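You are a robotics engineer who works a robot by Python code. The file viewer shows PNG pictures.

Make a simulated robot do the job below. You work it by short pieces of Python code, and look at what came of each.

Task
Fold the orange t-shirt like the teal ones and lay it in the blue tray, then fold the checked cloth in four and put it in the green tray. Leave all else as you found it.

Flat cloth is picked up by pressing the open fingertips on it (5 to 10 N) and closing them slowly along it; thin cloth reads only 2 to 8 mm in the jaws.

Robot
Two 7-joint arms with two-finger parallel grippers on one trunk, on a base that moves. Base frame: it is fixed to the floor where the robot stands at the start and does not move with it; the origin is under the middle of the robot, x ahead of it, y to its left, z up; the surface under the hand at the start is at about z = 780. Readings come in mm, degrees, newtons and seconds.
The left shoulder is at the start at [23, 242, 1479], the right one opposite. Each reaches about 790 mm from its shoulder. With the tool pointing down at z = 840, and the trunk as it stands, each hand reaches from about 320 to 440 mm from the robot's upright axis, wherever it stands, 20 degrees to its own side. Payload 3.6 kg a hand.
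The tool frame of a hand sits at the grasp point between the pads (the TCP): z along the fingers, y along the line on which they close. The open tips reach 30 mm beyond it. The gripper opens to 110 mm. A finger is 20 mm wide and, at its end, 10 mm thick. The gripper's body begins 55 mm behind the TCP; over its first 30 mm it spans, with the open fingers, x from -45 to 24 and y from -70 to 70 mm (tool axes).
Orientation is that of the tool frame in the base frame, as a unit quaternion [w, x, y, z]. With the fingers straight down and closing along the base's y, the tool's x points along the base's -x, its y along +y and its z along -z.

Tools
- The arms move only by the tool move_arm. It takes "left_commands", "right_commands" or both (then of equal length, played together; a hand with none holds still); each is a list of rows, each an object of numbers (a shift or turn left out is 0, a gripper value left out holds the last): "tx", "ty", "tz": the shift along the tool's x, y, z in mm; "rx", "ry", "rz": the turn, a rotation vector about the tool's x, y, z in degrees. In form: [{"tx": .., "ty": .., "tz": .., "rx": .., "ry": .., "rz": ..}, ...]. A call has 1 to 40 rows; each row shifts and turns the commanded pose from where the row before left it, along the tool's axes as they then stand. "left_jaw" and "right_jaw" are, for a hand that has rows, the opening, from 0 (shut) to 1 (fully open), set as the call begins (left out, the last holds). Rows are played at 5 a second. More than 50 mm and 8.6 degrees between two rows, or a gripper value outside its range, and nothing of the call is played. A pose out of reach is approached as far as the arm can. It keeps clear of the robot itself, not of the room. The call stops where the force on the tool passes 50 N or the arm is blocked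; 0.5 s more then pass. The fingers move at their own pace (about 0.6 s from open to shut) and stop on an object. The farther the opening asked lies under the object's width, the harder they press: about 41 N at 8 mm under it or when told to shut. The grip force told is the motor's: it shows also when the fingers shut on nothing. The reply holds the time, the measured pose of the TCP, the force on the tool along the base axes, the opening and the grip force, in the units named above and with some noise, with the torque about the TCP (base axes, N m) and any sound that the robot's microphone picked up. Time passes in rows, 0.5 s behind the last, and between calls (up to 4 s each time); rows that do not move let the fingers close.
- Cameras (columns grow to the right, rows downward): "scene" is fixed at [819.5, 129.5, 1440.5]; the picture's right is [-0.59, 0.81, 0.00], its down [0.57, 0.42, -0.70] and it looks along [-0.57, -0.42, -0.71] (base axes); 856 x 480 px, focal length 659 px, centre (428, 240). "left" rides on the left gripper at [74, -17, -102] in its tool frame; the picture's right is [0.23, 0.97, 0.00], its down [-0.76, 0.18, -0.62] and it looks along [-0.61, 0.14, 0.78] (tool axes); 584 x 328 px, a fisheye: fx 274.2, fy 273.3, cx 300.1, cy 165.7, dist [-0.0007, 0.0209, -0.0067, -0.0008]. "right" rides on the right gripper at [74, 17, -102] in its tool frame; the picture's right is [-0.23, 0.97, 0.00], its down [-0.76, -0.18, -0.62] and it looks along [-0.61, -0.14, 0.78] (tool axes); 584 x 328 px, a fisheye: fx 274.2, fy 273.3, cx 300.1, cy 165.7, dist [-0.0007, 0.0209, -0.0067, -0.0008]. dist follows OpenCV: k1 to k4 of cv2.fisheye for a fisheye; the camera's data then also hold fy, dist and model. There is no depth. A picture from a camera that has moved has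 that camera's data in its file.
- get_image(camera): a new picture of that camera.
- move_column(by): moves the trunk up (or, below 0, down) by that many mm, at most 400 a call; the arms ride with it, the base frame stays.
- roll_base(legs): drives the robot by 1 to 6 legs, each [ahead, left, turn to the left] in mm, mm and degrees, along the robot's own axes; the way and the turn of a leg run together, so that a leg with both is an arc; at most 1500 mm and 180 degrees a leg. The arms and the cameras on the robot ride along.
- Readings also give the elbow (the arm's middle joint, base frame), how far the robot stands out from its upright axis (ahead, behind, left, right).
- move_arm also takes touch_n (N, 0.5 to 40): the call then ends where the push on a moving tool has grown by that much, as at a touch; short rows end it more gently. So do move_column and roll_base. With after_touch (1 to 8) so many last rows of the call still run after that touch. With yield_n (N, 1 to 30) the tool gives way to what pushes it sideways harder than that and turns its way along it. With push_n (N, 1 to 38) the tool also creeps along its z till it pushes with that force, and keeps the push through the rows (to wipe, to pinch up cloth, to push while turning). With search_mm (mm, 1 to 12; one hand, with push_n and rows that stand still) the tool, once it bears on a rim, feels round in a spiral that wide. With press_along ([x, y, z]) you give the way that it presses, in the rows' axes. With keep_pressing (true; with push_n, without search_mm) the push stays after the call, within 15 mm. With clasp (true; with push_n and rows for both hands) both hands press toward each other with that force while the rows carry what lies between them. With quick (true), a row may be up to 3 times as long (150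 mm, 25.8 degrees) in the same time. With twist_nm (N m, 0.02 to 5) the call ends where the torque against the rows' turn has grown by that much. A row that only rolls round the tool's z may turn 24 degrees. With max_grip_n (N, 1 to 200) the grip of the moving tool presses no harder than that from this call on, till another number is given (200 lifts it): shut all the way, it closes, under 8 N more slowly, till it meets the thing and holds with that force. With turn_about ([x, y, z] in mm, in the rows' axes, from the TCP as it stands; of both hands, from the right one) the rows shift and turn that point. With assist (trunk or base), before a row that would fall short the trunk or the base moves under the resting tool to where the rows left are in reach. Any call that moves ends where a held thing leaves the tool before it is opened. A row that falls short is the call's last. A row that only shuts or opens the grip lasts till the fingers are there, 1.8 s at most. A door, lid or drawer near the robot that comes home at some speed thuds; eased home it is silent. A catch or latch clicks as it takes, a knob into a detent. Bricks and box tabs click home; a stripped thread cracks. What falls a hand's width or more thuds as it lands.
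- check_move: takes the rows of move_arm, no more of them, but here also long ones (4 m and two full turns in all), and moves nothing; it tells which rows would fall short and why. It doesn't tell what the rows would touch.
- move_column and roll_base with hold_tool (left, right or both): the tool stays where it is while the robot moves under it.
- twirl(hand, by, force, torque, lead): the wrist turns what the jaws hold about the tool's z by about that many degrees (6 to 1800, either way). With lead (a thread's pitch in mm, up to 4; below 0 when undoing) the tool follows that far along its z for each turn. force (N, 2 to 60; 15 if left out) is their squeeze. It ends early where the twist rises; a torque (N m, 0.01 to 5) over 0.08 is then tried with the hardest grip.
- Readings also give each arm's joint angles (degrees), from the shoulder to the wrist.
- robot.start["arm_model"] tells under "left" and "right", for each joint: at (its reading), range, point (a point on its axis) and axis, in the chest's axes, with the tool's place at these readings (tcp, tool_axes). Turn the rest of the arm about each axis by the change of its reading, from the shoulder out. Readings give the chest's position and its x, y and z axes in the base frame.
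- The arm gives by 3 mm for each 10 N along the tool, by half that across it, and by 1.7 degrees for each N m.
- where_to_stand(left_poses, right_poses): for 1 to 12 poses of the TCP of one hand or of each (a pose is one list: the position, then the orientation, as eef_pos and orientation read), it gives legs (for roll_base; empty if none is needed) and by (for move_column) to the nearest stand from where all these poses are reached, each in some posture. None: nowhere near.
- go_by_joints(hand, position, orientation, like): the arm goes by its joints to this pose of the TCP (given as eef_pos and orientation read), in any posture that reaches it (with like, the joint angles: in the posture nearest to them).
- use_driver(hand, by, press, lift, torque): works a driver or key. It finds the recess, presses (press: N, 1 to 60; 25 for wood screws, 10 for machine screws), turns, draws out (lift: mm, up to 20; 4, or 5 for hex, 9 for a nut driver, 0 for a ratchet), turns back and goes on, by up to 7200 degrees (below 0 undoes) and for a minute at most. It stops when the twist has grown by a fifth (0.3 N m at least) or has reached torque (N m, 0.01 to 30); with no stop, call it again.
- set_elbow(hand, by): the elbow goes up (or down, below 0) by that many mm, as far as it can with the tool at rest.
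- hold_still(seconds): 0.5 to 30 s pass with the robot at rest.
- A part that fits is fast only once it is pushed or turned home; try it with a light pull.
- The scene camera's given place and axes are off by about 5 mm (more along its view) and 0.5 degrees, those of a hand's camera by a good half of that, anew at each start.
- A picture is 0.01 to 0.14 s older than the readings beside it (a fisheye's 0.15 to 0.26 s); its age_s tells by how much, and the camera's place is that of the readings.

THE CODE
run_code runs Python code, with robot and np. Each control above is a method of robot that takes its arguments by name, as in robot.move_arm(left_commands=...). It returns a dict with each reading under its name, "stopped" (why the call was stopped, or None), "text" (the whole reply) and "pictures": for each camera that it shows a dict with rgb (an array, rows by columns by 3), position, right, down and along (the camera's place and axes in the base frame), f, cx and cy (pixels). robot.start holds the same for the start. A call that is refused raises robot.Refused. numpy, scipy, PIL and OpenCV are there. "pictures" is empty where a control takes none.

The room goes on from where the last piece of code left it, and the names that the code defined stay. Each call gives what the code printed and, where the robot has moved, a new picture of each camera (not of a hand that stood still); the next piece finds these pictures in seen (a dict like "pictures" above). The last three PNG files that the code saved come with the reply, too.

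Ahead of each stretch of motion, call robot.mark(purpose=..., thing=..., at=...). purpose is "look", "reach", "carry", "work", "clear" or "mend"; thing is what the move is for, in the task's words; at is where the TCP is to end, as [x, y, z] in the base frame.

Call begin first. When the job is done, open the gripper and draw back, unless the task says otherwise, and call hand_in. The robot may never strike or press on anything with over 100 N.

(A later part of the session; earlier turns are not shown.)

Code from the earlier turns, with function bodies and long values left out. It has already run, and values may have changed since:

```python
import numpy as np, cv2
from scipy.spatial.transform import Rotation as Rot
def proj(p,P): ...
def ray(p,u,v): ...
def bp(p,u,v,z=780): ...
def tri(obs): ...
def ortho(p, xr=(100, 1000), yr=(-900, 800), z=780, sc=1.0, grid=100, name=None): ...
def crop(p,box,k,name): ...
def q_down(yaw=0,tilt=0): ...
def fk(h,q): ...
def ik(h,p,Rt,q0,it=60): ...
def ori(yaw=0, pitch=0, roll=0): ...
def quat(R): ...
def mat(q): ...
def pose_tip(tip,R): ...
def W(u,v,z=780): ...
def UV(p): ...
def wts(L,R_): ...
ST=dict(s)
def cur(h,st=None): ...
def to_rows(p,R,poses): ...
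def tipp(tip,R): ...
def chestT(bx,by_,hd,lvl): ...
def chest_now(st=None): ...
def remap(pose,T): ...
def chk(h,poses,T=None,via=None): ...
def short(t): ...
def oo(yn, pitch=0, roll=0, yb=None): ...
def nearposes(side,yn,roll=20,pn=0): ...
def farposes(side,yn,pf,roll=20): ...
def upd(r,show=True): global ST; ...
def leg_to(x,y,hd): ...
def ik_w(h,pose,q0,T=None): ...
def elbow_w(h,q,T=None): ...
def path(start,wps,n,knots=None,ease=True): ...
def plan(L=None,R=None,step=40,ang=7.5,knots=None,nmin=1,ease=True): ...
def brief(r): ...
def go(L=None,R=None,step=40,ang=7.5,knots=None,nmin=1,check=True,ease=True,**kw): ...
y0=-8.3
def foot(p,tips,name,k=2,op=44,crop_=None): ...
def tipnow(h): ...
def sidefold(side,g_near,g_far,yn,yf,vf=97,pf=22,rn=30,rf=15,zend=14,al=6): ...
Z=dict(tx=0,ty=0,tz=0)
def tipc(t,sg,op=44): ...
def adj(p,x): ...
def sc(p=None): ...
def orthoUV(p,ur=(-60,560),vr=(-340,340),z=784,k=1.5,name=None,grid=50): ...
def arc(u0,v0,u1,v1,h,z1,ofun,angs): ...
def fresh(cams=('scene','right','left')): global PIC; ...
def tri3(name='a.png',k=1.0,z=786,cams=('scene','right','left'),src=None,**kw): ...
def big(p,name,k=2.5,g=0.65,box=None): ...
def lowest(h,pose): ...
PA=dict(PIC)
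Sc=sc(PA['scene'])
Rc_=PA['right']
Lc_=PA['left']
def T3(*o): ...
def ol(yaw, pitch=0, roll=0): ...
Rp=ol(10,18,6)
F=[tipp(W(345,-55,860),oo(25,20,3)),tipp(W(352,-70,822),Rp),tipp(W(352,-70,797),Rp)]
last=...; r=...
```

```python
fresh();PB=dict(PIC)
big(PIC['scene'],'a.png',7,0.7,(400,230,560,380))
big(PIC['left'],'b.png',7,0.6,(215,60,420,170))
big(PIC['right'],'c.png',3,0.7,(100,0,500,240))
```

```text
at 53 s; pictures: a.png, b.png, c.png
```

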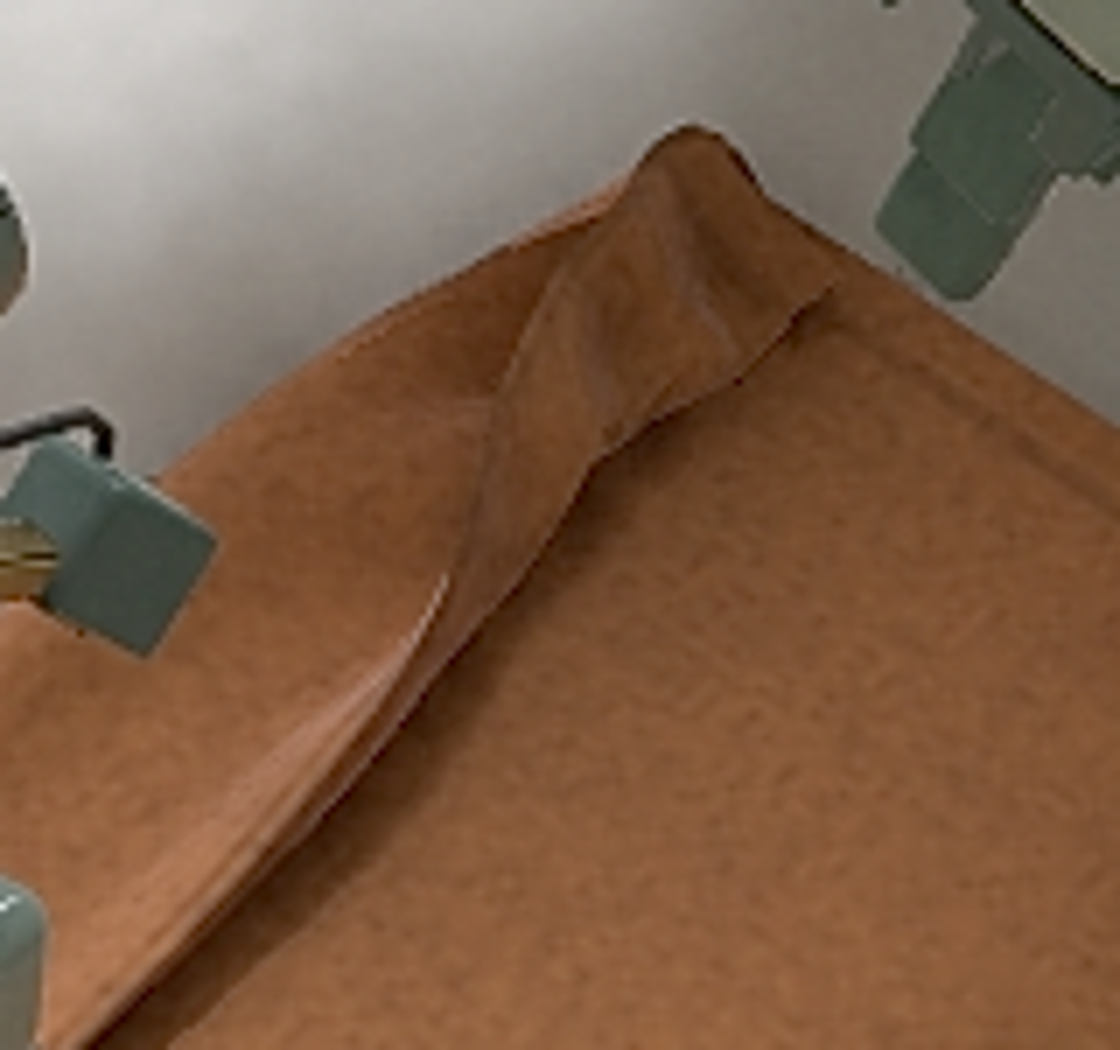

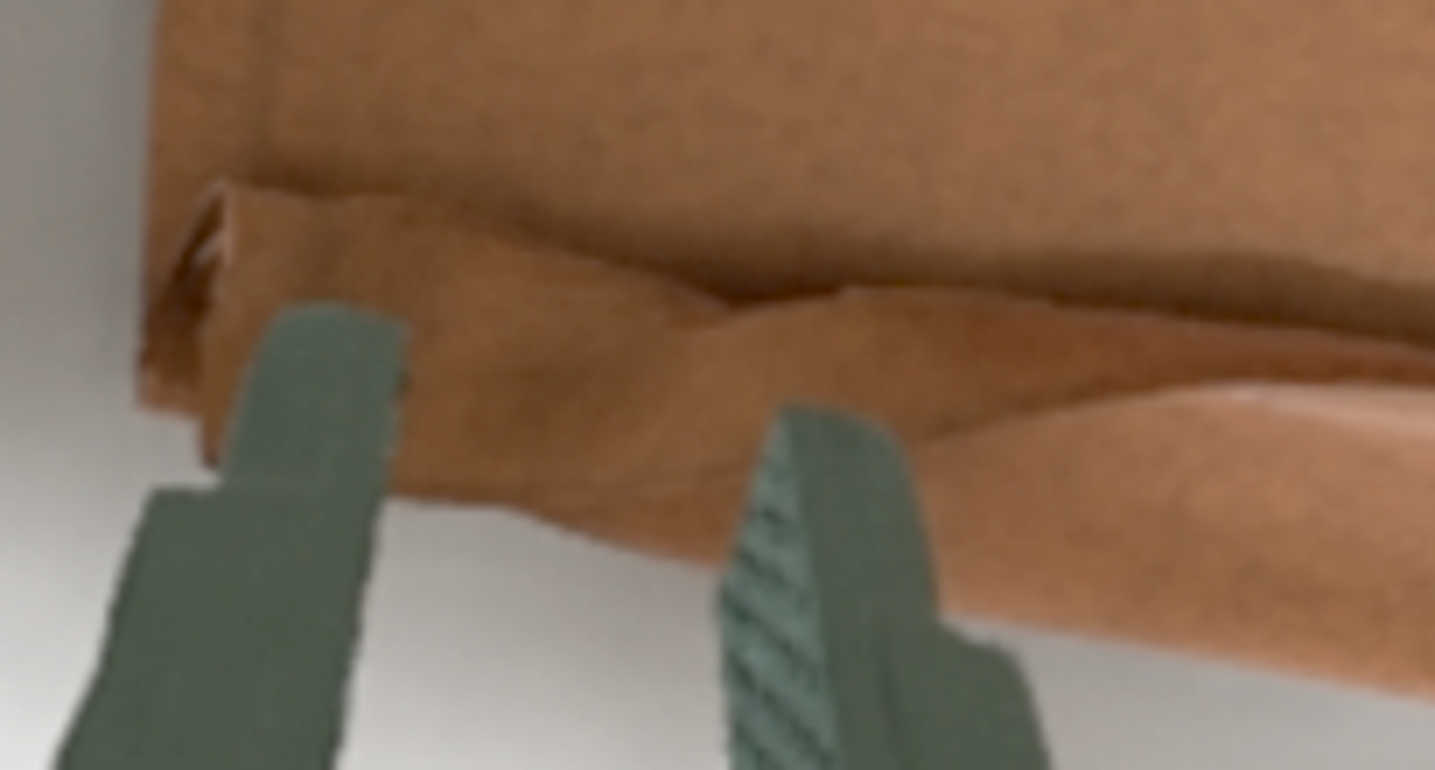

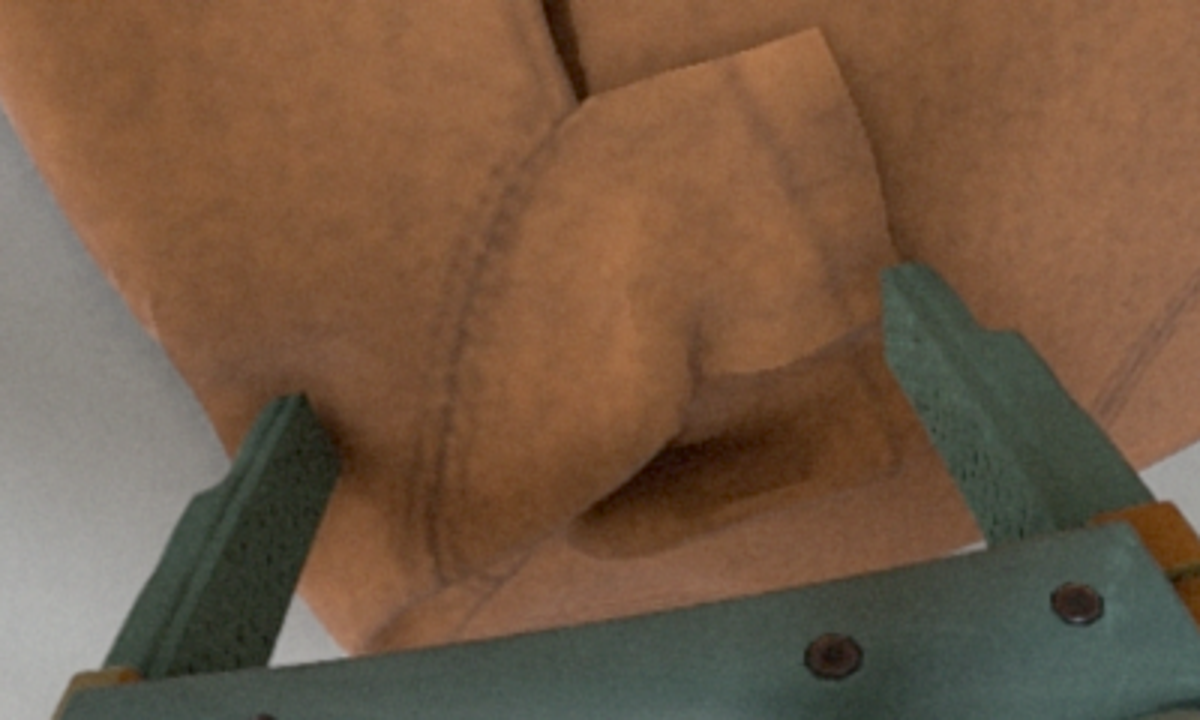

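```python
Sc=sc(PB['scene']);Lc_=PB['left']
def curve_match(pa,ca,pb,cb):
    cb=np.array(cb,float);t=np.linspace(0,len(cb)-1,300);d=np.stack([np.interp(t,range(len(cb)),cb[:,i]) for i in(0,1)],1)
    for uv in ca:
        best=min(((tri([(pa,*uv),(pb,*w)])) for w in d),key=lambda z:z[1][0])
        print(np.round(uv,0),UV(best[0]).round(0),round(best[0][2]),round(best[1][0],1))
cs=[(400+x/7,230+y/7) for x,y in[(693,125),(640,170),(560,270),(495,400),(465,530),(445,580),(400,690),(300,830)]]
cl=[(215+x/7,60+y/7) for x,y in[(210,465),(385,497),(540,505),(720,465),(930,440),(1080,398),(1230,385),(1430,385)]]+[(470,118)]
curve_match(Sc,cs,Lc_,cl)
print('2nd fold tip',T3((Sc,519.3,271),(Lc_,247.1,86.1)))
print('crease',[UV(bp(Sc,400+x/7,230+y/7,790)).round(0) for x,y in[(620,180),(500,250),(370,318),(250,400)]],[UV(bp(Lc_,215+x/7,60+y/7,790)).round(0) for x,y in[(140,405),(540,520),(720,568),(950,615),(1430,695)]])
```

```text
[499. 248.] [ 23. -80.] 815 0.1
[491. 254.] [ 39. -79.] 816 0.1
[480. 269.] [ 69. -73.] 817 0.1
[471. 287.] [ 95. -65.] 809 0.1
[466. 306.] [122. -47.] 811 0.1
[464. 313.] [131. -44.] 808 0.0
[457. 329.] [153. -34.] 806 0.0
[443. 349.] [183. -29.] 800 0.0
2nd fold tip (array([ 16., -49.]), 790, array([1.1, 1.1]))
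crease [array([ 24., -95.]), array([ 54., -99.]), array([  84., -105.]), array([ 114., -107.])] [array([  6., -97.]), array([  71., -106.]), array([ 101., -108.]), array([ 141., -108.]), array([ 233., -102.])]
at 53 s; pictures: none, as the robot has not moved
```

```python
o9=oo(-90)
N1=[tipp(W(50,-70,868),oo(-90,0,-5)),tipp(W(48,-114,835),o9),tipp(W(48,-114,802),o9)]
N2=[tipp(W(48,v,z),oo(-90,0,rl)) for v,z,rl in[(-91,800,0),(-72,808,-2),(-55,812,-5),(-35,809,-9),(-14,799,-13),(12,793,-16),(35,800,-16),(55,840,-12)]]
print(chk('left',N1+N2))
robot.mark(purpose='mend',thing='orange t-shirt, turn the right hem corner flat',at=list(map(float,N2[-3][0])))
r=go(L=N1,left_jaw=0.36,step=32)
r=go(L=N2,step=16,ease=False)
fresh();big(PIC['scene'],'a.png',3,0.7,(200,200,680,480))
```

```text
every row is in reach
8 rows
{'time': 55.0, 'stopped': None, 'left_eef_pos': [302.1, -194.1, 831.4], 'left_ft_force': [0.2, -0.5, -0.3], 'left_opening': 39.4, 'left_joint angles': [80.3, -11.2, -98.4, 94.7, 104.0, -106.1, 33.1], 'left_elbow': [314.0, 94.0, 1044.1], 'right_eef_pos': [602.9, -147.7, 822.0], 'right_ft_force': [-0.6, -0.4, 2.3], 'right_opening': 110.0, 'right_joint angles': [67.7, 24.4, -66.4, 80.6, 75.7, -94.0, 87.1], 'right_elbow': [374.7, -402.9, 1002.0]}
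{"left joints allow a turn about the tool's z of": [210.0, -150.0]}
17 rows
{'time': 58.8, 'stopped': None, 'left_eef_pos': [328.2, -19.9, 869.4], 'left_ft_force': [0.4, -0.2, 0.0], 'left_opening': 39.4, 'left_joint angles': [79.9, 28.6, -87.9, 121.7, 103.5, -97.4, 13.4], 'left_elbow': [266.9, 301.0, 1051.0], 'right_eef_pos': [602.8, -147.5, 822.0], 'right_ft_force': [-0.4, -0.5, 2.4], 'right_opening': 110.0, 'right_joint angles': [67.7, 24.5, -66.4, 80.7, 75.8, -94.1, 87.2], 'right_elbow': [376.0, -403.1, 1001.9]}
{"left joints allow a turn about the tool's z of": [190.0, -160.0]}
at 59 s; pictures: scene, left, a.png
```

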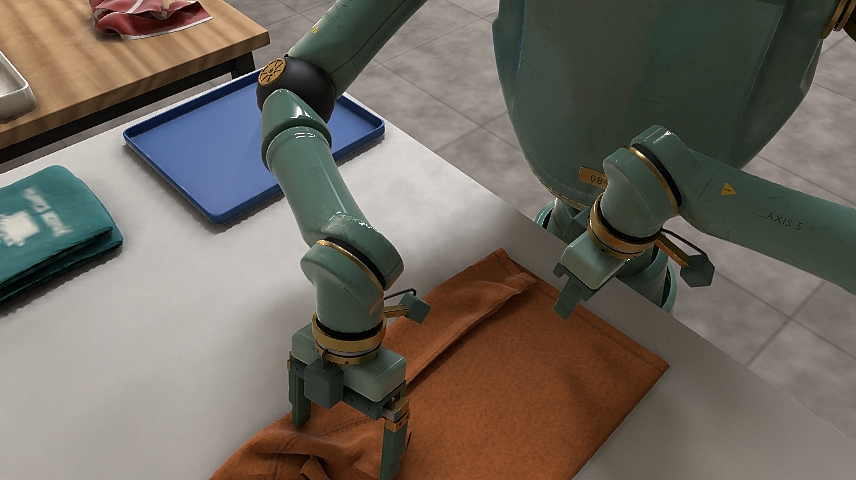

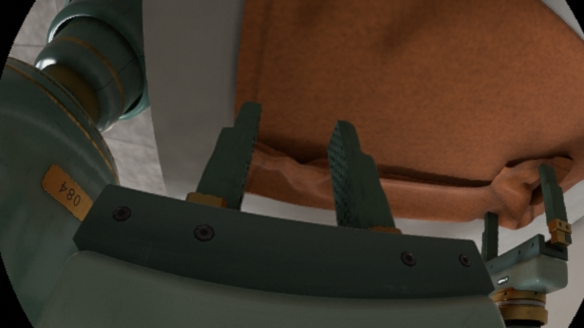

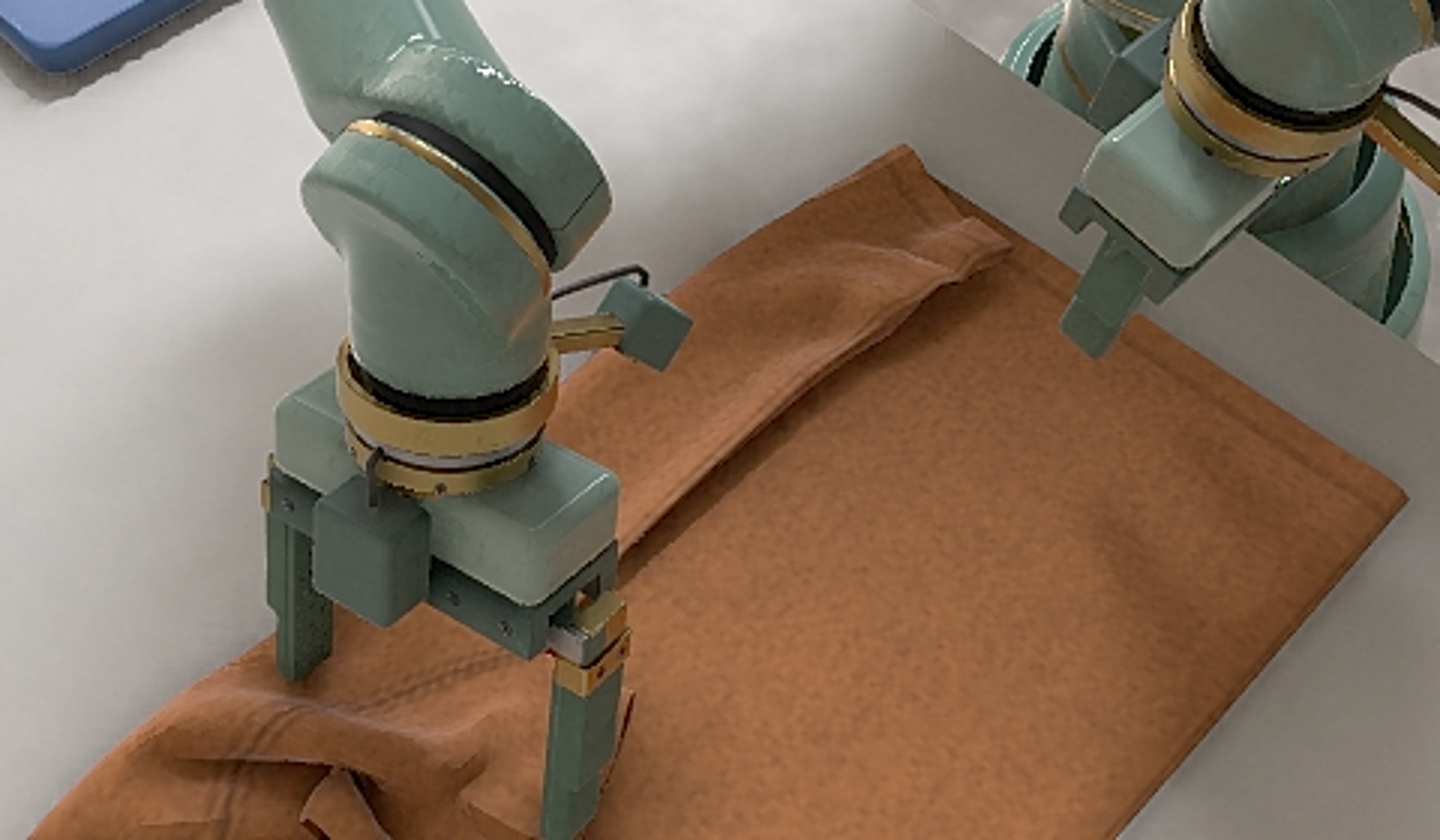

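```python
def standT(bx,by_,hd):
    # chest pose at another stand, trunk as now
    c0,R0=chest_now();x,y,h0=ST['robot x, y, heading'];Rz=Rot.from_euler('z',hd-h0,degrees=True).as_matrix()
    return np.array([bx,by_,0])+Rz@(c0-[x,y,0]),Rz@R0
vc=-13
def leftfold(yn,pn,pf,rf=38):
    N=[tipp(W(22,vc+v,782+h),oo(yn,pn,rl)) for v,h,rl in[(152,90,0),(152,0,0),(135,0,0),(125,22,12),(100,32,28),(74,18,42),(20,14,42)]]
    F=[tipp(W(372,vc+v,782+h),oo(0,pf,rl)) for v,h,rl in[(236,90,0),(236,0,0),(219,0,0),(180,75,10),(100,108,24),(30,70,rf-3),(0,20,rf),(-50,18,rf-5)]]
    return N,F
for su,sv,hd in[(-282,60,-18),(-282,40,-22),(-300,60,-18),(-275,90,-28),(-282,10,-15)]:
    b=W(su,sv);T=standT(b[0],b[1],y0+hd)
    print((su,sv,hd),b[:2].round(0),'edge gap',round((203+.2117*b[1]-b[0])*.978))
    print('   near',[(yn,pn,short(chk('right',leftfold(yn,pn,20)[0],T,via=(np.array([480,-200,900.]),ori(10+yn/2))))) for yn,pn in[(0,0),(0,-15),(0,-25),(180,0),(180,10)]])
    print('   far',[(pf,short(chk('left',leftfold(0,0,pf)[1],T,via=(np.array([420,100,920.]),ori(-20))))) for pf in(10,20,30)])
```

```text
(-282, 60, -18) [ 1. 26.] edge gap 203
   near [(0, 0, 'r2:the arm would meet the:221/10'), (0, -15, 'r2:the arm would meet the:223/13'), (0, -25, 'r2:the arm would meet the:222/17'), (180, 0, 'r2:the arm would meet the:216/59'), (180, 10, 'r2:the arm would meet the:219/59')]
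   far [(10, 'r8:the arm is stretched:60/3'), (20, 'r8:the arm is stretched:14/1'), (30, 'r9:joint 2 at its end (1 :13/1')]
(-282, 40, -22) [-2.  6.] edge gap 202
   near [(0, 0, 'r2:the arm would meet the:263/13'), (0, -15, 'r2:the arm would meet the:267/16'), (0, -25, 'r2:the arm would meet the:265/20'), (180, 0, 'r2:the arm would meet the:258/66'), (180, 10, 'r2:the arm would meet the:260/66')]
   far [(10, 'r8:the arm is stretched:12/1'), (20, 'OK'), (30, 'OK')]
(-300, 60, -18) [-17.  29.] edge gap 221
   near [(0, 0, 'r2:the arm would meet the:225/10'), (0, -15, 'r2:the arm would meet the:221/13'), (0, -25, 'r2:the arm would meet the:219/17'), (180, 0, 'r2:the arm would meet the:222/61'), (180, 10, 'r2:the arm would meet the:221/60')]
   far [(10, 'r7:the arm is stretched:16/2'), (20, 'r8:the arm is stretched:33/2'), (30, 'r9:joint 2 at its end (1 :37/4')]
(-275, 90, -28) [12. 55.] edge gap 198
   near [(0, 0, 'r2:the arm would meet the:244/17'), (0, -15, 'r2:the arm would meet the:254/19'), (0, -25, 'r2:the arm would meet the:248/22'), (180, 0, 'r2:the arm would meet the:238/66'), (180, 10, 'r2:the arm would meet the:244/68')]
   far [(10, 'r8:the arm is stretched:14/1'), (20, 'r9:the arm is stretched:11/1'), (30, 'OK')]
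(-282, 10, -15) [ -6. -23.] edge gap 200
   near [(0, 0, 'r2:the arm would meet the:258/9'), (0, -15, 'r2:the arm would meet the:256/13'), (0, -25, 'r2:the arm would meet the:255/17'), (180, 0, 'r2:the arm would meet the:255/63'), (180, 10, 'r2:the arm would meet the:256/63')]
   far [(10, 'r8:the arm is stretched:31/2'), (20, 'r9:the arm is stretched:25/2'), (30, 'OK')]
at 59 s; pictures: scene
```

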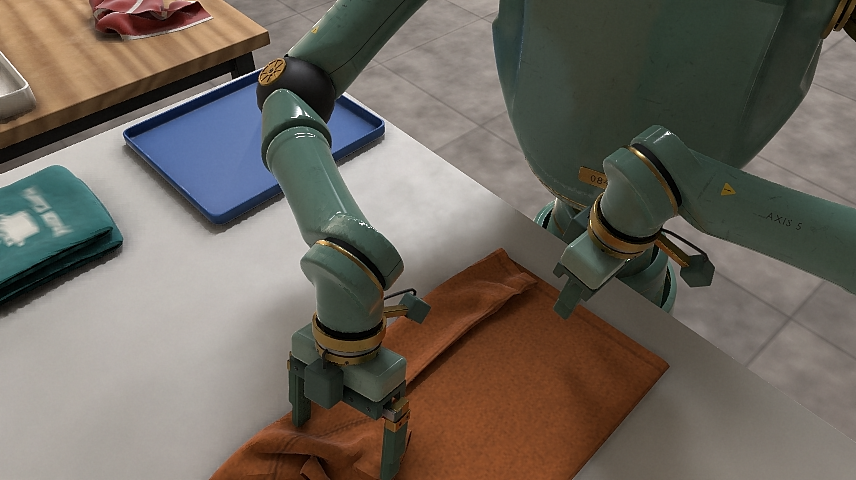

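```python
import re
def chk2(L,R,T=None,preL=(),preR=()):
    f=(lambda p:remap(p,T)) if T is not None else (lambda p:p)
    L=list(preL)+[f(p) for p in L];R=list(preR)+[f(p) for p in R]
    t=robot.check_move(left_commands=to_rows(*cur('left'),L),right_commands=to_rows(*cur('right'),R))['text']
    if 'fall short: row' not in t: return 'OK'
    return ' | '.join(f"{m[0][0]} r{m[1].split(',')[0].strip()} {m[2][-22:]} {m[3]}" for m in re.findall(r'(left|right) hand would fall short: row ([\d, ]+)\(row \d+: ([^;]+); short by ([\d.]+)',t))
def leftfold(yn,pn,pf,rf=38):
    N=[tipp(W(22,vc+v,782+h),oo(yn,pn,rl)) for v,h,rl in[(152,70,0),(152,0,0),(135,0,0),(125,22,12),(100,32,28),(82,26,38),(74,18,42),(20,14,42)]]
    F=[tipp(W(372,vc+v,782+h),oo(0,pf,rl)) for v,h,rl in[(236,70,0),(236,0,0),(219,0,0),(180,75,10),(100,108,24),(30,70,rf-3),(0,20,rf),(-50,18,rf-5)]]
    return N,F
for su,sv,hd in[(-282,40,-22),(-275,90,-28),(-282,70,-25),(-300,70,-28),(-282,120,-35)]:
    b=W(su,sv);T=standT(b[0],b[1],y0+hd)
    print((su,sv,hd),b[:2].round(0),'edge gap',round((203+.2117*b[1]-b[0])*.978))
    for yn,pn in[(0,0),(0,-15),(0,-25),(180,0),(180,10)]:
        N,F=leftfold(yn,pn,22)
        print('   ',yn,pn,chk2(F,N,T,[(np.array([430,150,920.]),ori(-40))],[(np.array([480,-200,900.]),ori(10+yn/2))]))
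```

```text
(-282, 40, -22) [-2.  6.] edge gap 202
    0 0 r r2 (1 is at the shoulder) 25.0
    0 -15 r r2 (1 is at the shoulder) 35.0
    0 -25 r r2 (1 is at the shoulder) 46.0
    180 0 r r2 (1 is at the shoulder) 25.0
    180 10 r r2 (1 is at the shoulder) 24.0
(-275, 90, -28) [12. 55.] edge gap 198
    0 0 r r2  meet the robot's body 98.0
    0 -15 r r2 (1 is at the shoulder) 17.0
    0 -25 r r2 (1 is at the shoulder) 30.0
    180 0 r r2 (1 is at the shoulder) 4.0
    180 10 OK
(-282, 70, -25) [ 3. 36.] edge gap 203
    0 0 l r9 the arm is stretched 8.0 | r r2 (1 is at the shoulder) 10.0
    0 -15 l r9 the arm is stretched 8.0 | r r2 (1 is at the shoulder) 22.0
    0 -25 l r9 the arm is stretched 8.0 | r r2 (1 is at the shoulder) 34.0
    180 0 l r9 the arm is stretched 8.0 | r r2 (1 is at the shoulder) 10.0
    180 10 l r9 the arm is stretched 8.0 | r r2 (1 is at the shoulder) 6.0
(-300, 70, -28) [-15.  39.] edge gap 221
    0 0 l r9 the arm is stretched 6.0 | r r2 (1 is at the shoulder) 29.0
    0 -15 l r9 the arm is stretched 6.0 | r r2 (1 is at the shoulder) 46.0
    0 -25 l r9 the arm is stretched 6.0 | r r2 (1 is at the shoulder) 59.0
    180 0 l r9 the arm is stretched 6.0 | r r2 (1 is at the shoulder) 30.0
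    180 10 l r9 the arm is stretched 6.0 | r r2 (1 is at the shoulder) 24.0
(-282, 120, -35) [10. 85.] edge gap 207
    0 0 r r2  meet the robot's body 98.0
    0 -15 r r2 (1 is at the shoulder) 31.0
    0 -25 r r2 (1 is at the shoulder) 47.0
    180 0 r r2 (1 is at the shoulder) 11.0
    180 10 OK
at 59 s; pictures: scene
```

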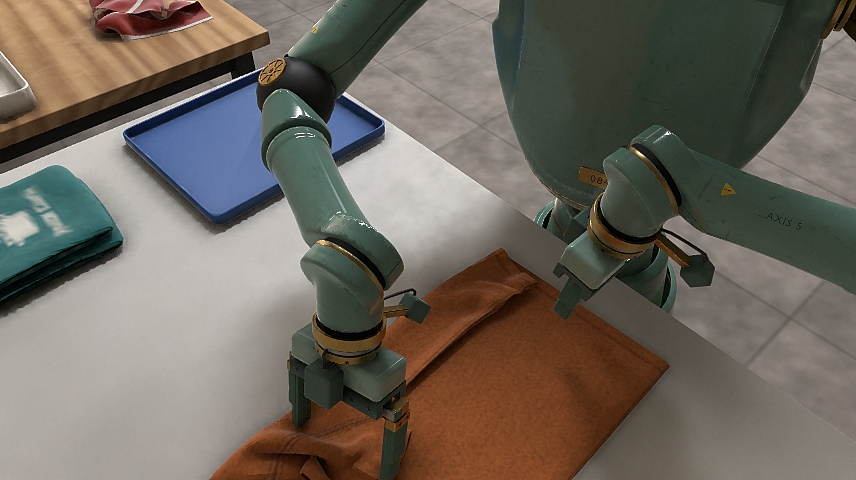

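```python
for su,sv,hd in[(-270,90,-25),(-265,100,-27),(-280,100,-28),(-285,110,-30),(-260,80,-22),(-255,90,-24)]:
    b=W(su,sv);T=standT(b[0],b[1],y0+hd)
    print((su,sv,hd),b[:2].round(0),'edge gap',round((203+.2117*b[1]-b[0])*.978))
    for yn,pn in[(0,-8),(20,0),(45,0),(180,0),(180,10)]:
        N,F=leftfold(yn,pn,26)
        print('   ',yn,pn,chk2(F,N,T,[(np.array([430,150,920.]),ori(-40))],[(np.array([480,-200,900.]),ori(10+yn/2))]))
```

```text
(-270, 90, -25) [17. 54.] edge gap 193
    0 -8 OK
    20 0 r r2  meet the robot's body 90.0
    45 0 r r2  meet the robot's body 58.0
    180 0 OK
    180 10 l r8 uld meet the other arm 10.0 | r r3  meet the robot's body 70.0
(-265, 100, -27) [24. 63.] edge gap 188
    0 -8 OK
    20 0 r r2  meet the robot's body 105.0
    45 0 r r2  meet the robot's body 73.0
    180 0 OK
    180 10 l r9 uld meet the other arm 8.0 | r r2  meet the robot's body 58.0
(-280, 100, -28) [ 9. 65.] edge gap 203
    0 -8 OK
    20 0 r r2  meet the robot's body 65.0
    45 0 OK
    180 0 OK
    180 10 OK
(-285, 110, -30) [ 5. 76.] edge gap 209
    0 -8 l r9 the arm is stretched 7.0 | r r2 (1 is at the shoulder) 4.0
    20 0 l r9 the arm is stretched 7.0 | r r2  meet the robot's body 35.0
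    45 0 l r9 the arm is stretched 7.0
    180 0 l r9 the arm is stretched 7.0
    180 10 l r9 the arm is stretched 7.0
(-260, 80, -22) [26. 43.] edge gap 182
    0 -8 OK
    20 0 r r2  meet the robot's body 104.0
    45 0 r r2  meet the robot's body 82.0
    180 0 OK
    180 10 l r9 uld meet the other arm 24.0 | r r2  meet the robot's body 57.0
(-255, 90, -24) [32. 52.] edge gap 178
    0 -8 r r2  meet the robot's body 77.0
    20 0 r r2  meet the robot's body 117.0
    45 0 r r2  meet the robot's body 93.0
    180 0 OK
    180 10 l r9 uld meet the other arm 3.0 | r r2  meet the robot's body 75.0
at 59 s; pictures: scene
```

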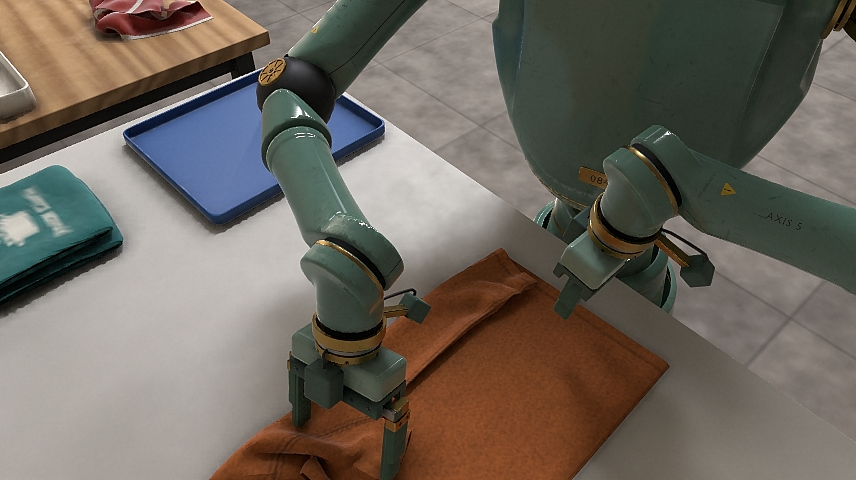

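```python
b=W(-274,98);STAND2=(float(b[0]),float(b[1]),y0-26);T=standT(*STAND2);print(STAND2)
Lw=[tipp(W(180,150,885),oo(-55,8,-4)),tipp(W(365,222,862),oo(0,20))]
Rw=[tipp(W(335,-18,850),ol(8,16,4)),tipp(W(130,15,860),oo(0,-5))]
N,F=leftfold(0,-9,26)
print(chk2(Lw,Rw));print(chk2([Lw[1]]+F,[Rw[1]]+N,T,Lw,Rw))
robot.mark(purpose='reach',thing='orange t-shirt, left sleeve and hem corner',at=list(map(float,W(372,223,812))))
# right hand first rises straight off the cloth
Lw0=[tipp(W(90,85,865),oo(-82,2,-9))]+Lw;Rw0=[tipp(tipnow('right')[0]+[-4,0,38],cur('right')[1]),tipp(W(290,-10,862),ol(6,12,3)),Rw[1]]
r=go(Lw0,Rw0,step=42,ang=8,knots=[0,.2,.48,1],left_jaw=0.35,right_jaw=1.0)
```

```text
(14.516841493197758, 62.52712640302566, -34.3)
OK
l r11 the arm is stretched 10.0
17 rows
{'time': 62.6, 'stopped': None, 'left_eef_pos': [654.6, 92.7, 889.5], 'left_ft_force': [-0.6, 0.0, -0.7], 'left_opening': 39.4, 'left_joint angles': [88.3, 8.7, -80.8, 45.6, 93.0, -81.1, 42.8], 'left_elbow': [320.9, 204.1, 1091.1], 'right_eef_pos': [405.2, -78.2, 889.0], 'right_ft_force': [0.2, -0.3, 0.0], 'right_opening': 110.0, 'right_joint angles': [79.7, 19.3, -79.6, 103.9, 117.1, -119.0, 140.9], 'right_elbow': [400.9, -369.1, 1049.0]}
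{"left joints allow a turn about the tool's z of": [210.0, -130.0], "right joints allow a turn about the tool's z of": [40.0, -330.0]}
at 63 s; pictures: scene, right, left
```

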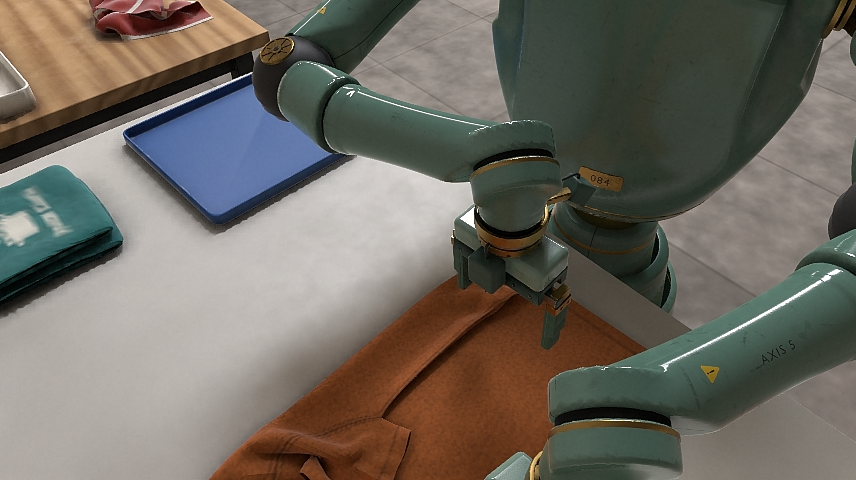

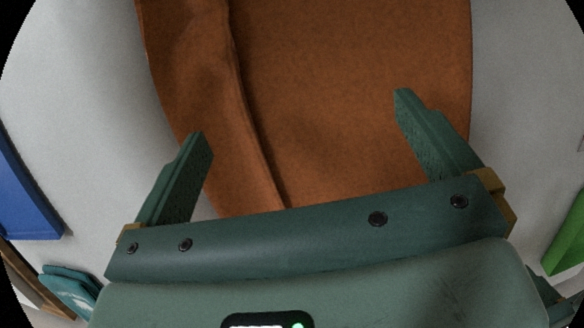

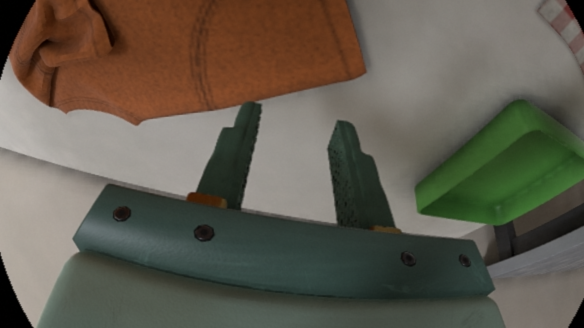

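```python
PC=dict(seen)
r=upd(robot.roll_base(legs=[leg_to(*STAND2)],hold_tool='both'))
tri3(k=1.1,vr=(-150,330))
```

```text
time: 69.1
left_eef_pos: [654.4, 98.2, 889.0]
left_orientation: [0.171, 0.071, 0.983, -0.013]
left_ft_force: [-0.5, 0.0, -0.3]
left_torque: [0.03, -0.11, -0.02]
left_opening: 39.4
left_grip_force: 0.0
left_joint angles: [83.3, 69.2, -84.8, 109.7, 87.9, -88.7, 96.4]
left_elbow: [487.0, 375.1, 1113.1]
right_eef_pos: [406.0, -75.0, 889.2]
right_orientation: [-0.043, 0.073, 0.996, 0.006]
right_ft_force: [0.0, -0.3, 0.0]
right_torque: [0.03, -0.01, 0.0]
right_opening: 110.0
right_grip_force: 0.1
right_joint angles: [77.8, -7.4, -78.9, 83.1, 116.3, -128.3, 107.3]
right_elbow: [224.9, -288.0, 1038.9]
trunk travel left (down, up): [-268.0, 496.0]
robot x, y, heading: [21.9, 65.1, -34.2]
stands out: [540.0, 320.0, 590.0, 300.0]
chest position: [69.7, 25.5, 1154.3]
chest axes: [[0.8166, -0.5489, -0.1786], [0.5578, 0.83, -0.0003], [0.1484, -0.0993, 0.9839]]
at 69 s; pictures: scene, right, left, a.png
```

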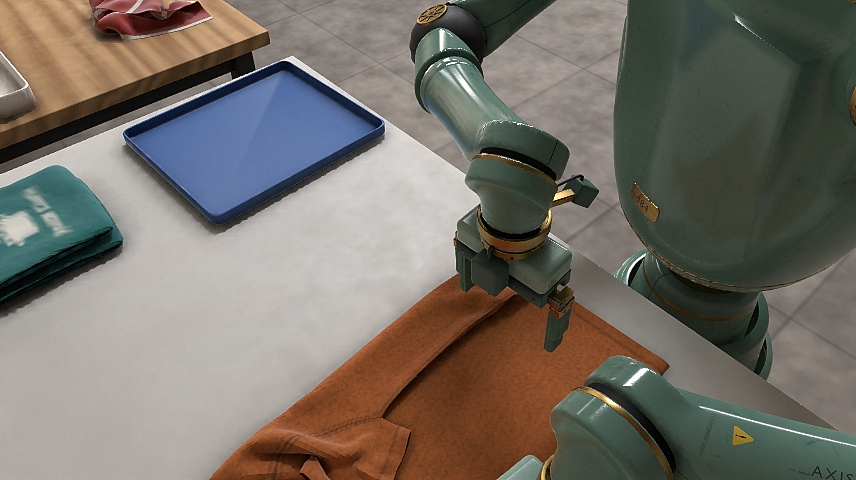

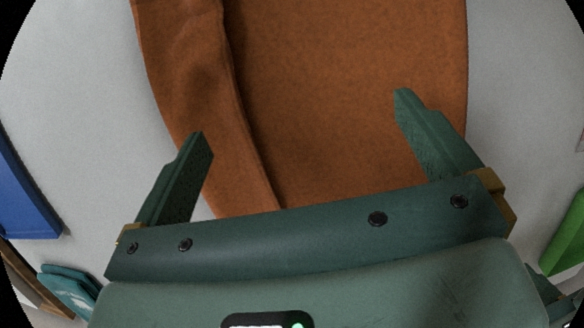

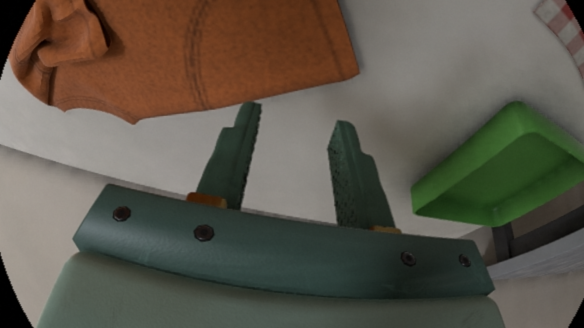

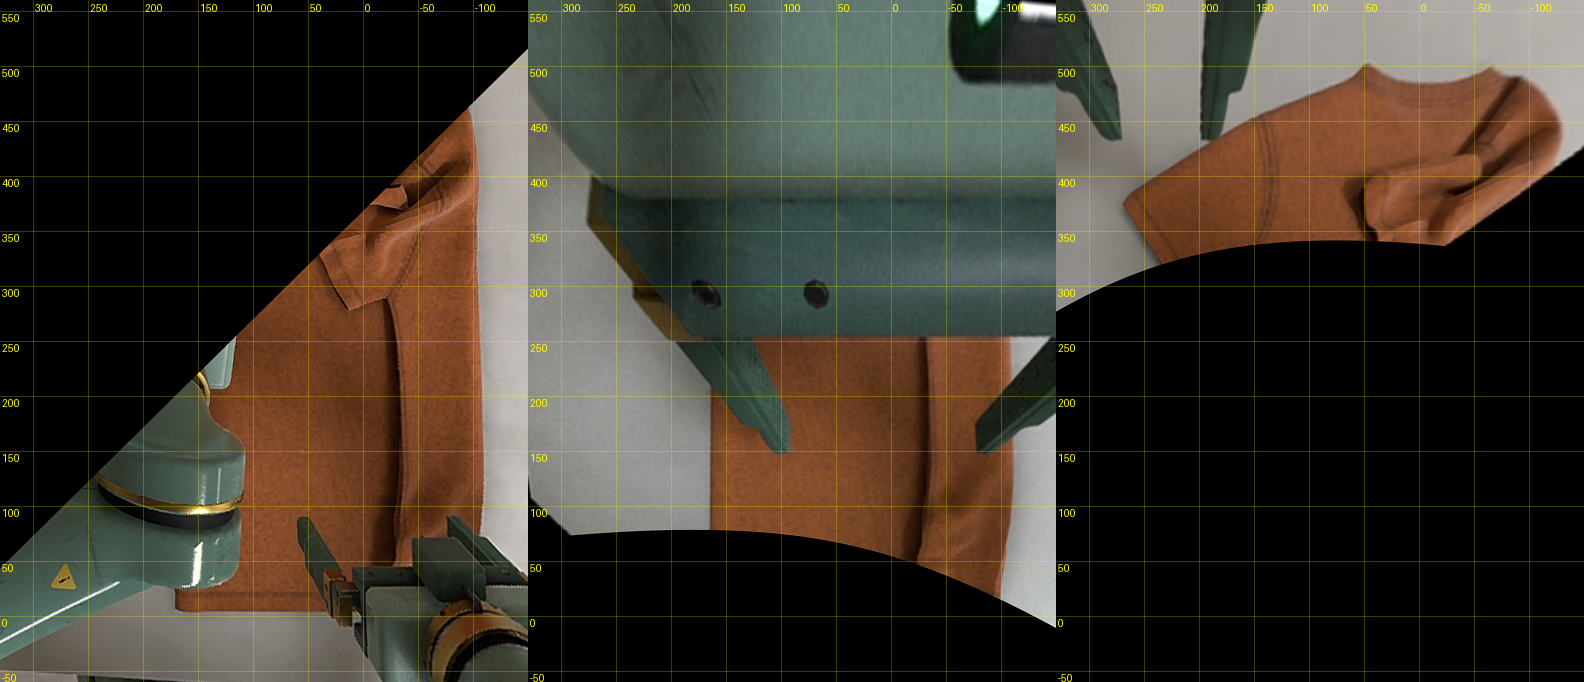

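```python
gL=W(372,229);gR=W(24,136);oL=oo(0,10);oR=oo(0,-9)
Lw=[tipp(W(370,229,830),oo(0,15)),tipp(gL+[0,0,24],oL)];Rw=[tipp(W(45,118,845),oo(0,-10)),tipp(gR+[0,0,24],oR)]
r=go(Lw,Rw,step=32,knots=[0,.72,1],left_jaw=38/110,right_jaw=38/110)
fresh()
foot(PIC['right'],[(gR+[0,0,2],oR,'yellow'),(*tipnow('right'),'cyan')],'a.png',op=38)
foot(PIC['left'],[(gL+[0,0,2],oL,'yellow'),(*tipnow('left'),'cyan')],'b.png',op=38)
```

```text
7 rows
{'time': 71.1, 'stopped': None, 'left_eef_pos': [667.4, 99.8, 833.6], 'left_ft_force': [-0.6, -0.1, -0.5], 'left_opening': 39.4, 'left_joint angles': [79.4, 63.4, -85.7, 95.3, 94.9, -85.1, 85.6], 'left_elbow': [497.9, 349.0, 1093.1], 'right_eef_pos': [318.5, 56.2, 833.9], 'right_ft_force': [0.1, 0.0, 0.2], 'right_opening': 39.6, 'right_joint angles': [69.0, -19.8, -91.4, 85.6, 110.7, -121.7, 121.6], 'right_elbow': [225.9, -211.1, 1003.0]}
{"left joints allow a turn about the tool's z of": [250.0, -80.0], "right joints allow a turn about the tool's z of": [60.0, -130.0]}
at 71 s; pictures: scene, right, left, a.png, b.png
```

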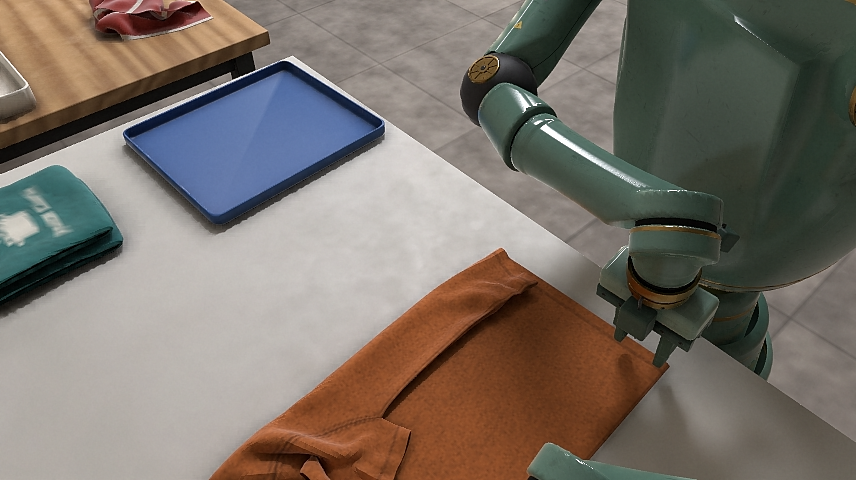

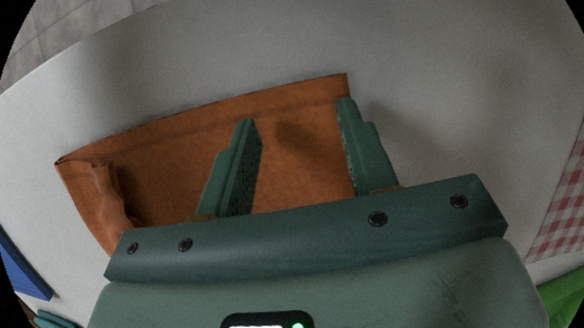

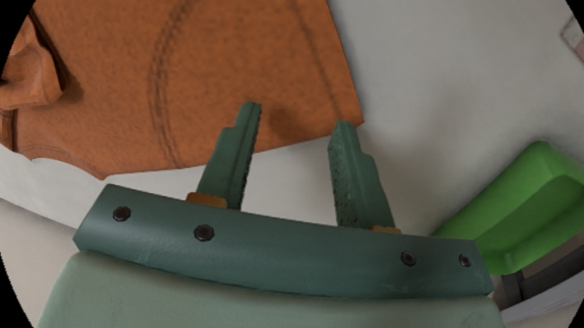

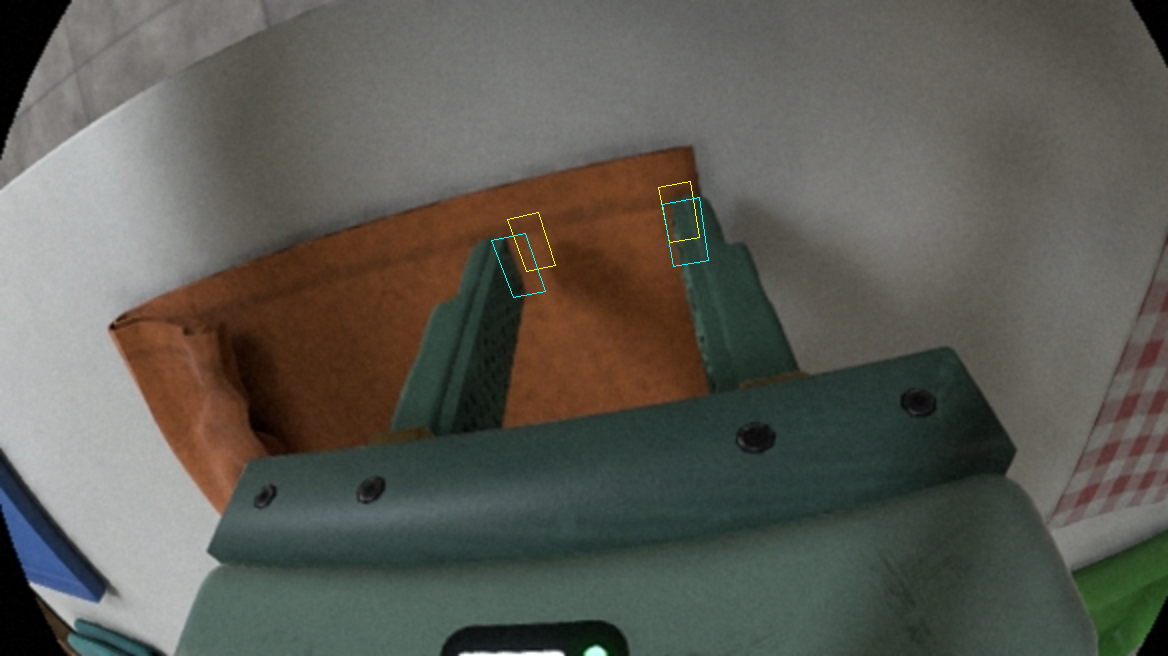

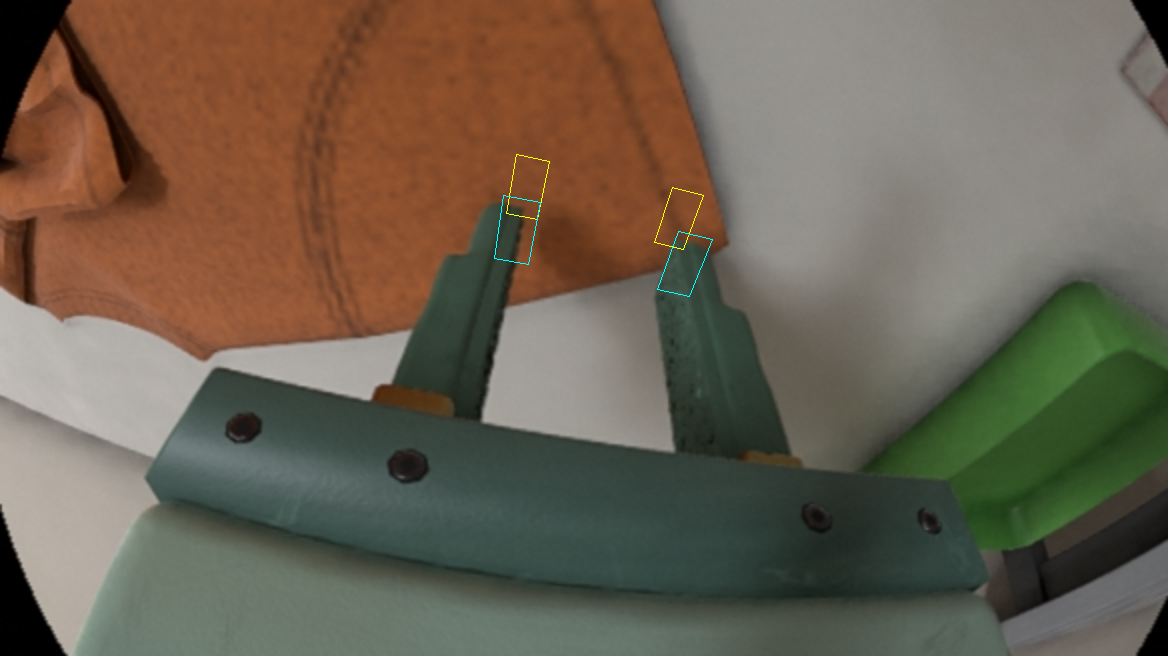

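```python
gL=W(374,231);gR=W(23,134)
r=go([tipp(gL+[0,0,10],oL)],[tipp(gR+[0,0,10],oR)],step=14)
r=upd(robot.move_arm(left_commands=[Z]*5,right_commands=[Z]*5,push_n=7),False);brief(r)
sh=[dict(ty=-5.7)]*3+[Z]*3
r=upd(robot.move_arm(left_commands=sh,right_commands=sh,push_n=7,left_jaw=0,right_jaw=0),False);brief(r)
print(UV(tipnow('left')[0]),UV(tipnow('right')[0]),tipnow('left')[0][2],tipnow('right')[0][2])
tri3(k=1.1,vr=(-150,330))
```

```text
2 rows
{'time': 72.4, 'stopped': None, 'left_eef_pos': [669.7, 100.9, 819.4], 'left_ft_force': [-0.3, 0.0, -0.1], 'left_opening': 39.4, 'left_joint angles': [77.8, 62.6, -85.8, 93.6, 93.2, -82.8, 84.3], 'left_elbow': [498.0, 346.1, 1087.9], 'right_eef_pos': [319.3, 54.5, 819.6], 'right_ft_force': [0.1, -0.1, 0.5], 'right_opening': 37.6, 'right_joint angles': [67.3, -19.6, -92.3, 84.4, 108.2, -120.6, 119.4], 'right_elbow': [222.1, -209.0, 995.0]}
{"left joints allow a turn about the tool's z of": [250.0, -80.0], "right joints allow a turn about the tool's z of": [60.0, -140.0]}
{'time': 73.6, 'stopped': None, 'left_eef_pos': [670.9, 101.0, 813.5], 'left_ft_force': [-1.1, 0.2, 7.7], 'left_opening': 36.4, 'left_joint angles': [76.8, 62.3, -85.7, 92.8, 92.0, -81.2, 83.6], 'left_elbow': [497.1, 345.1, 1084.9], 'right_eef_pos': [316.9, 55.0, 812.8], 'right_ft_force': [1.1, 0.0, 7.5], 'right_opening': 37.6, 'right_joint angles': [66.4, -19.4, -92.8, 84.1, 106.7, -119.8, 118.6], 'right_elbow': [219.0, -209.2, 990.9]}
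{'left_mean force': [-0.56, 0.11, 2.0], 'right_mean force': [0.43, 0.02, 2.11], "left joints allow a turn about the tool's z of": [250.0, -80.0], "right joints allow a turn about the tool's z of": [60.0, -150.0]}
{'time': 75.2, 'stopped': None, 'left_eef_pos': [668.9, 84.8, 813.6], 'left_ft_force': [-0.4, 1.3, 7.1], 'left_opening': 2.8, 'left_joint angles': [77.3, 60.0, -85.7, 92.2, 91.9, -82.4, 85.5], 'left_elbow': [501.9, 333.9, 1081.9], 'right_eef_pos': [314.6, 38.9, 813.2], 'right_ft_force': [0.4, 1.2, 8.5], 'right_opening': 3.6, 'right_joint angles': [67.2, -16.3, -92.7, 87.3, 107.4, -119.7, 118.6], 'right_elbow': [217.1, -226.0, 990.9]}
{'left_mean force': [-0.64, 1.16, 6.87], 'right_mean force': [0.5, 0.9, 7.12], "left joints allow a turn about the tool's z of": [250.0, -80.0], "right joints allow a turn about the tool's z of": [60.0, -190.0]}
[375.70956126 214.47611468] [ 21.79124778 117.95361062] 784.0892423517735 783.5485115900692
at 76 s; pictures: scene, right, left, a.png
```

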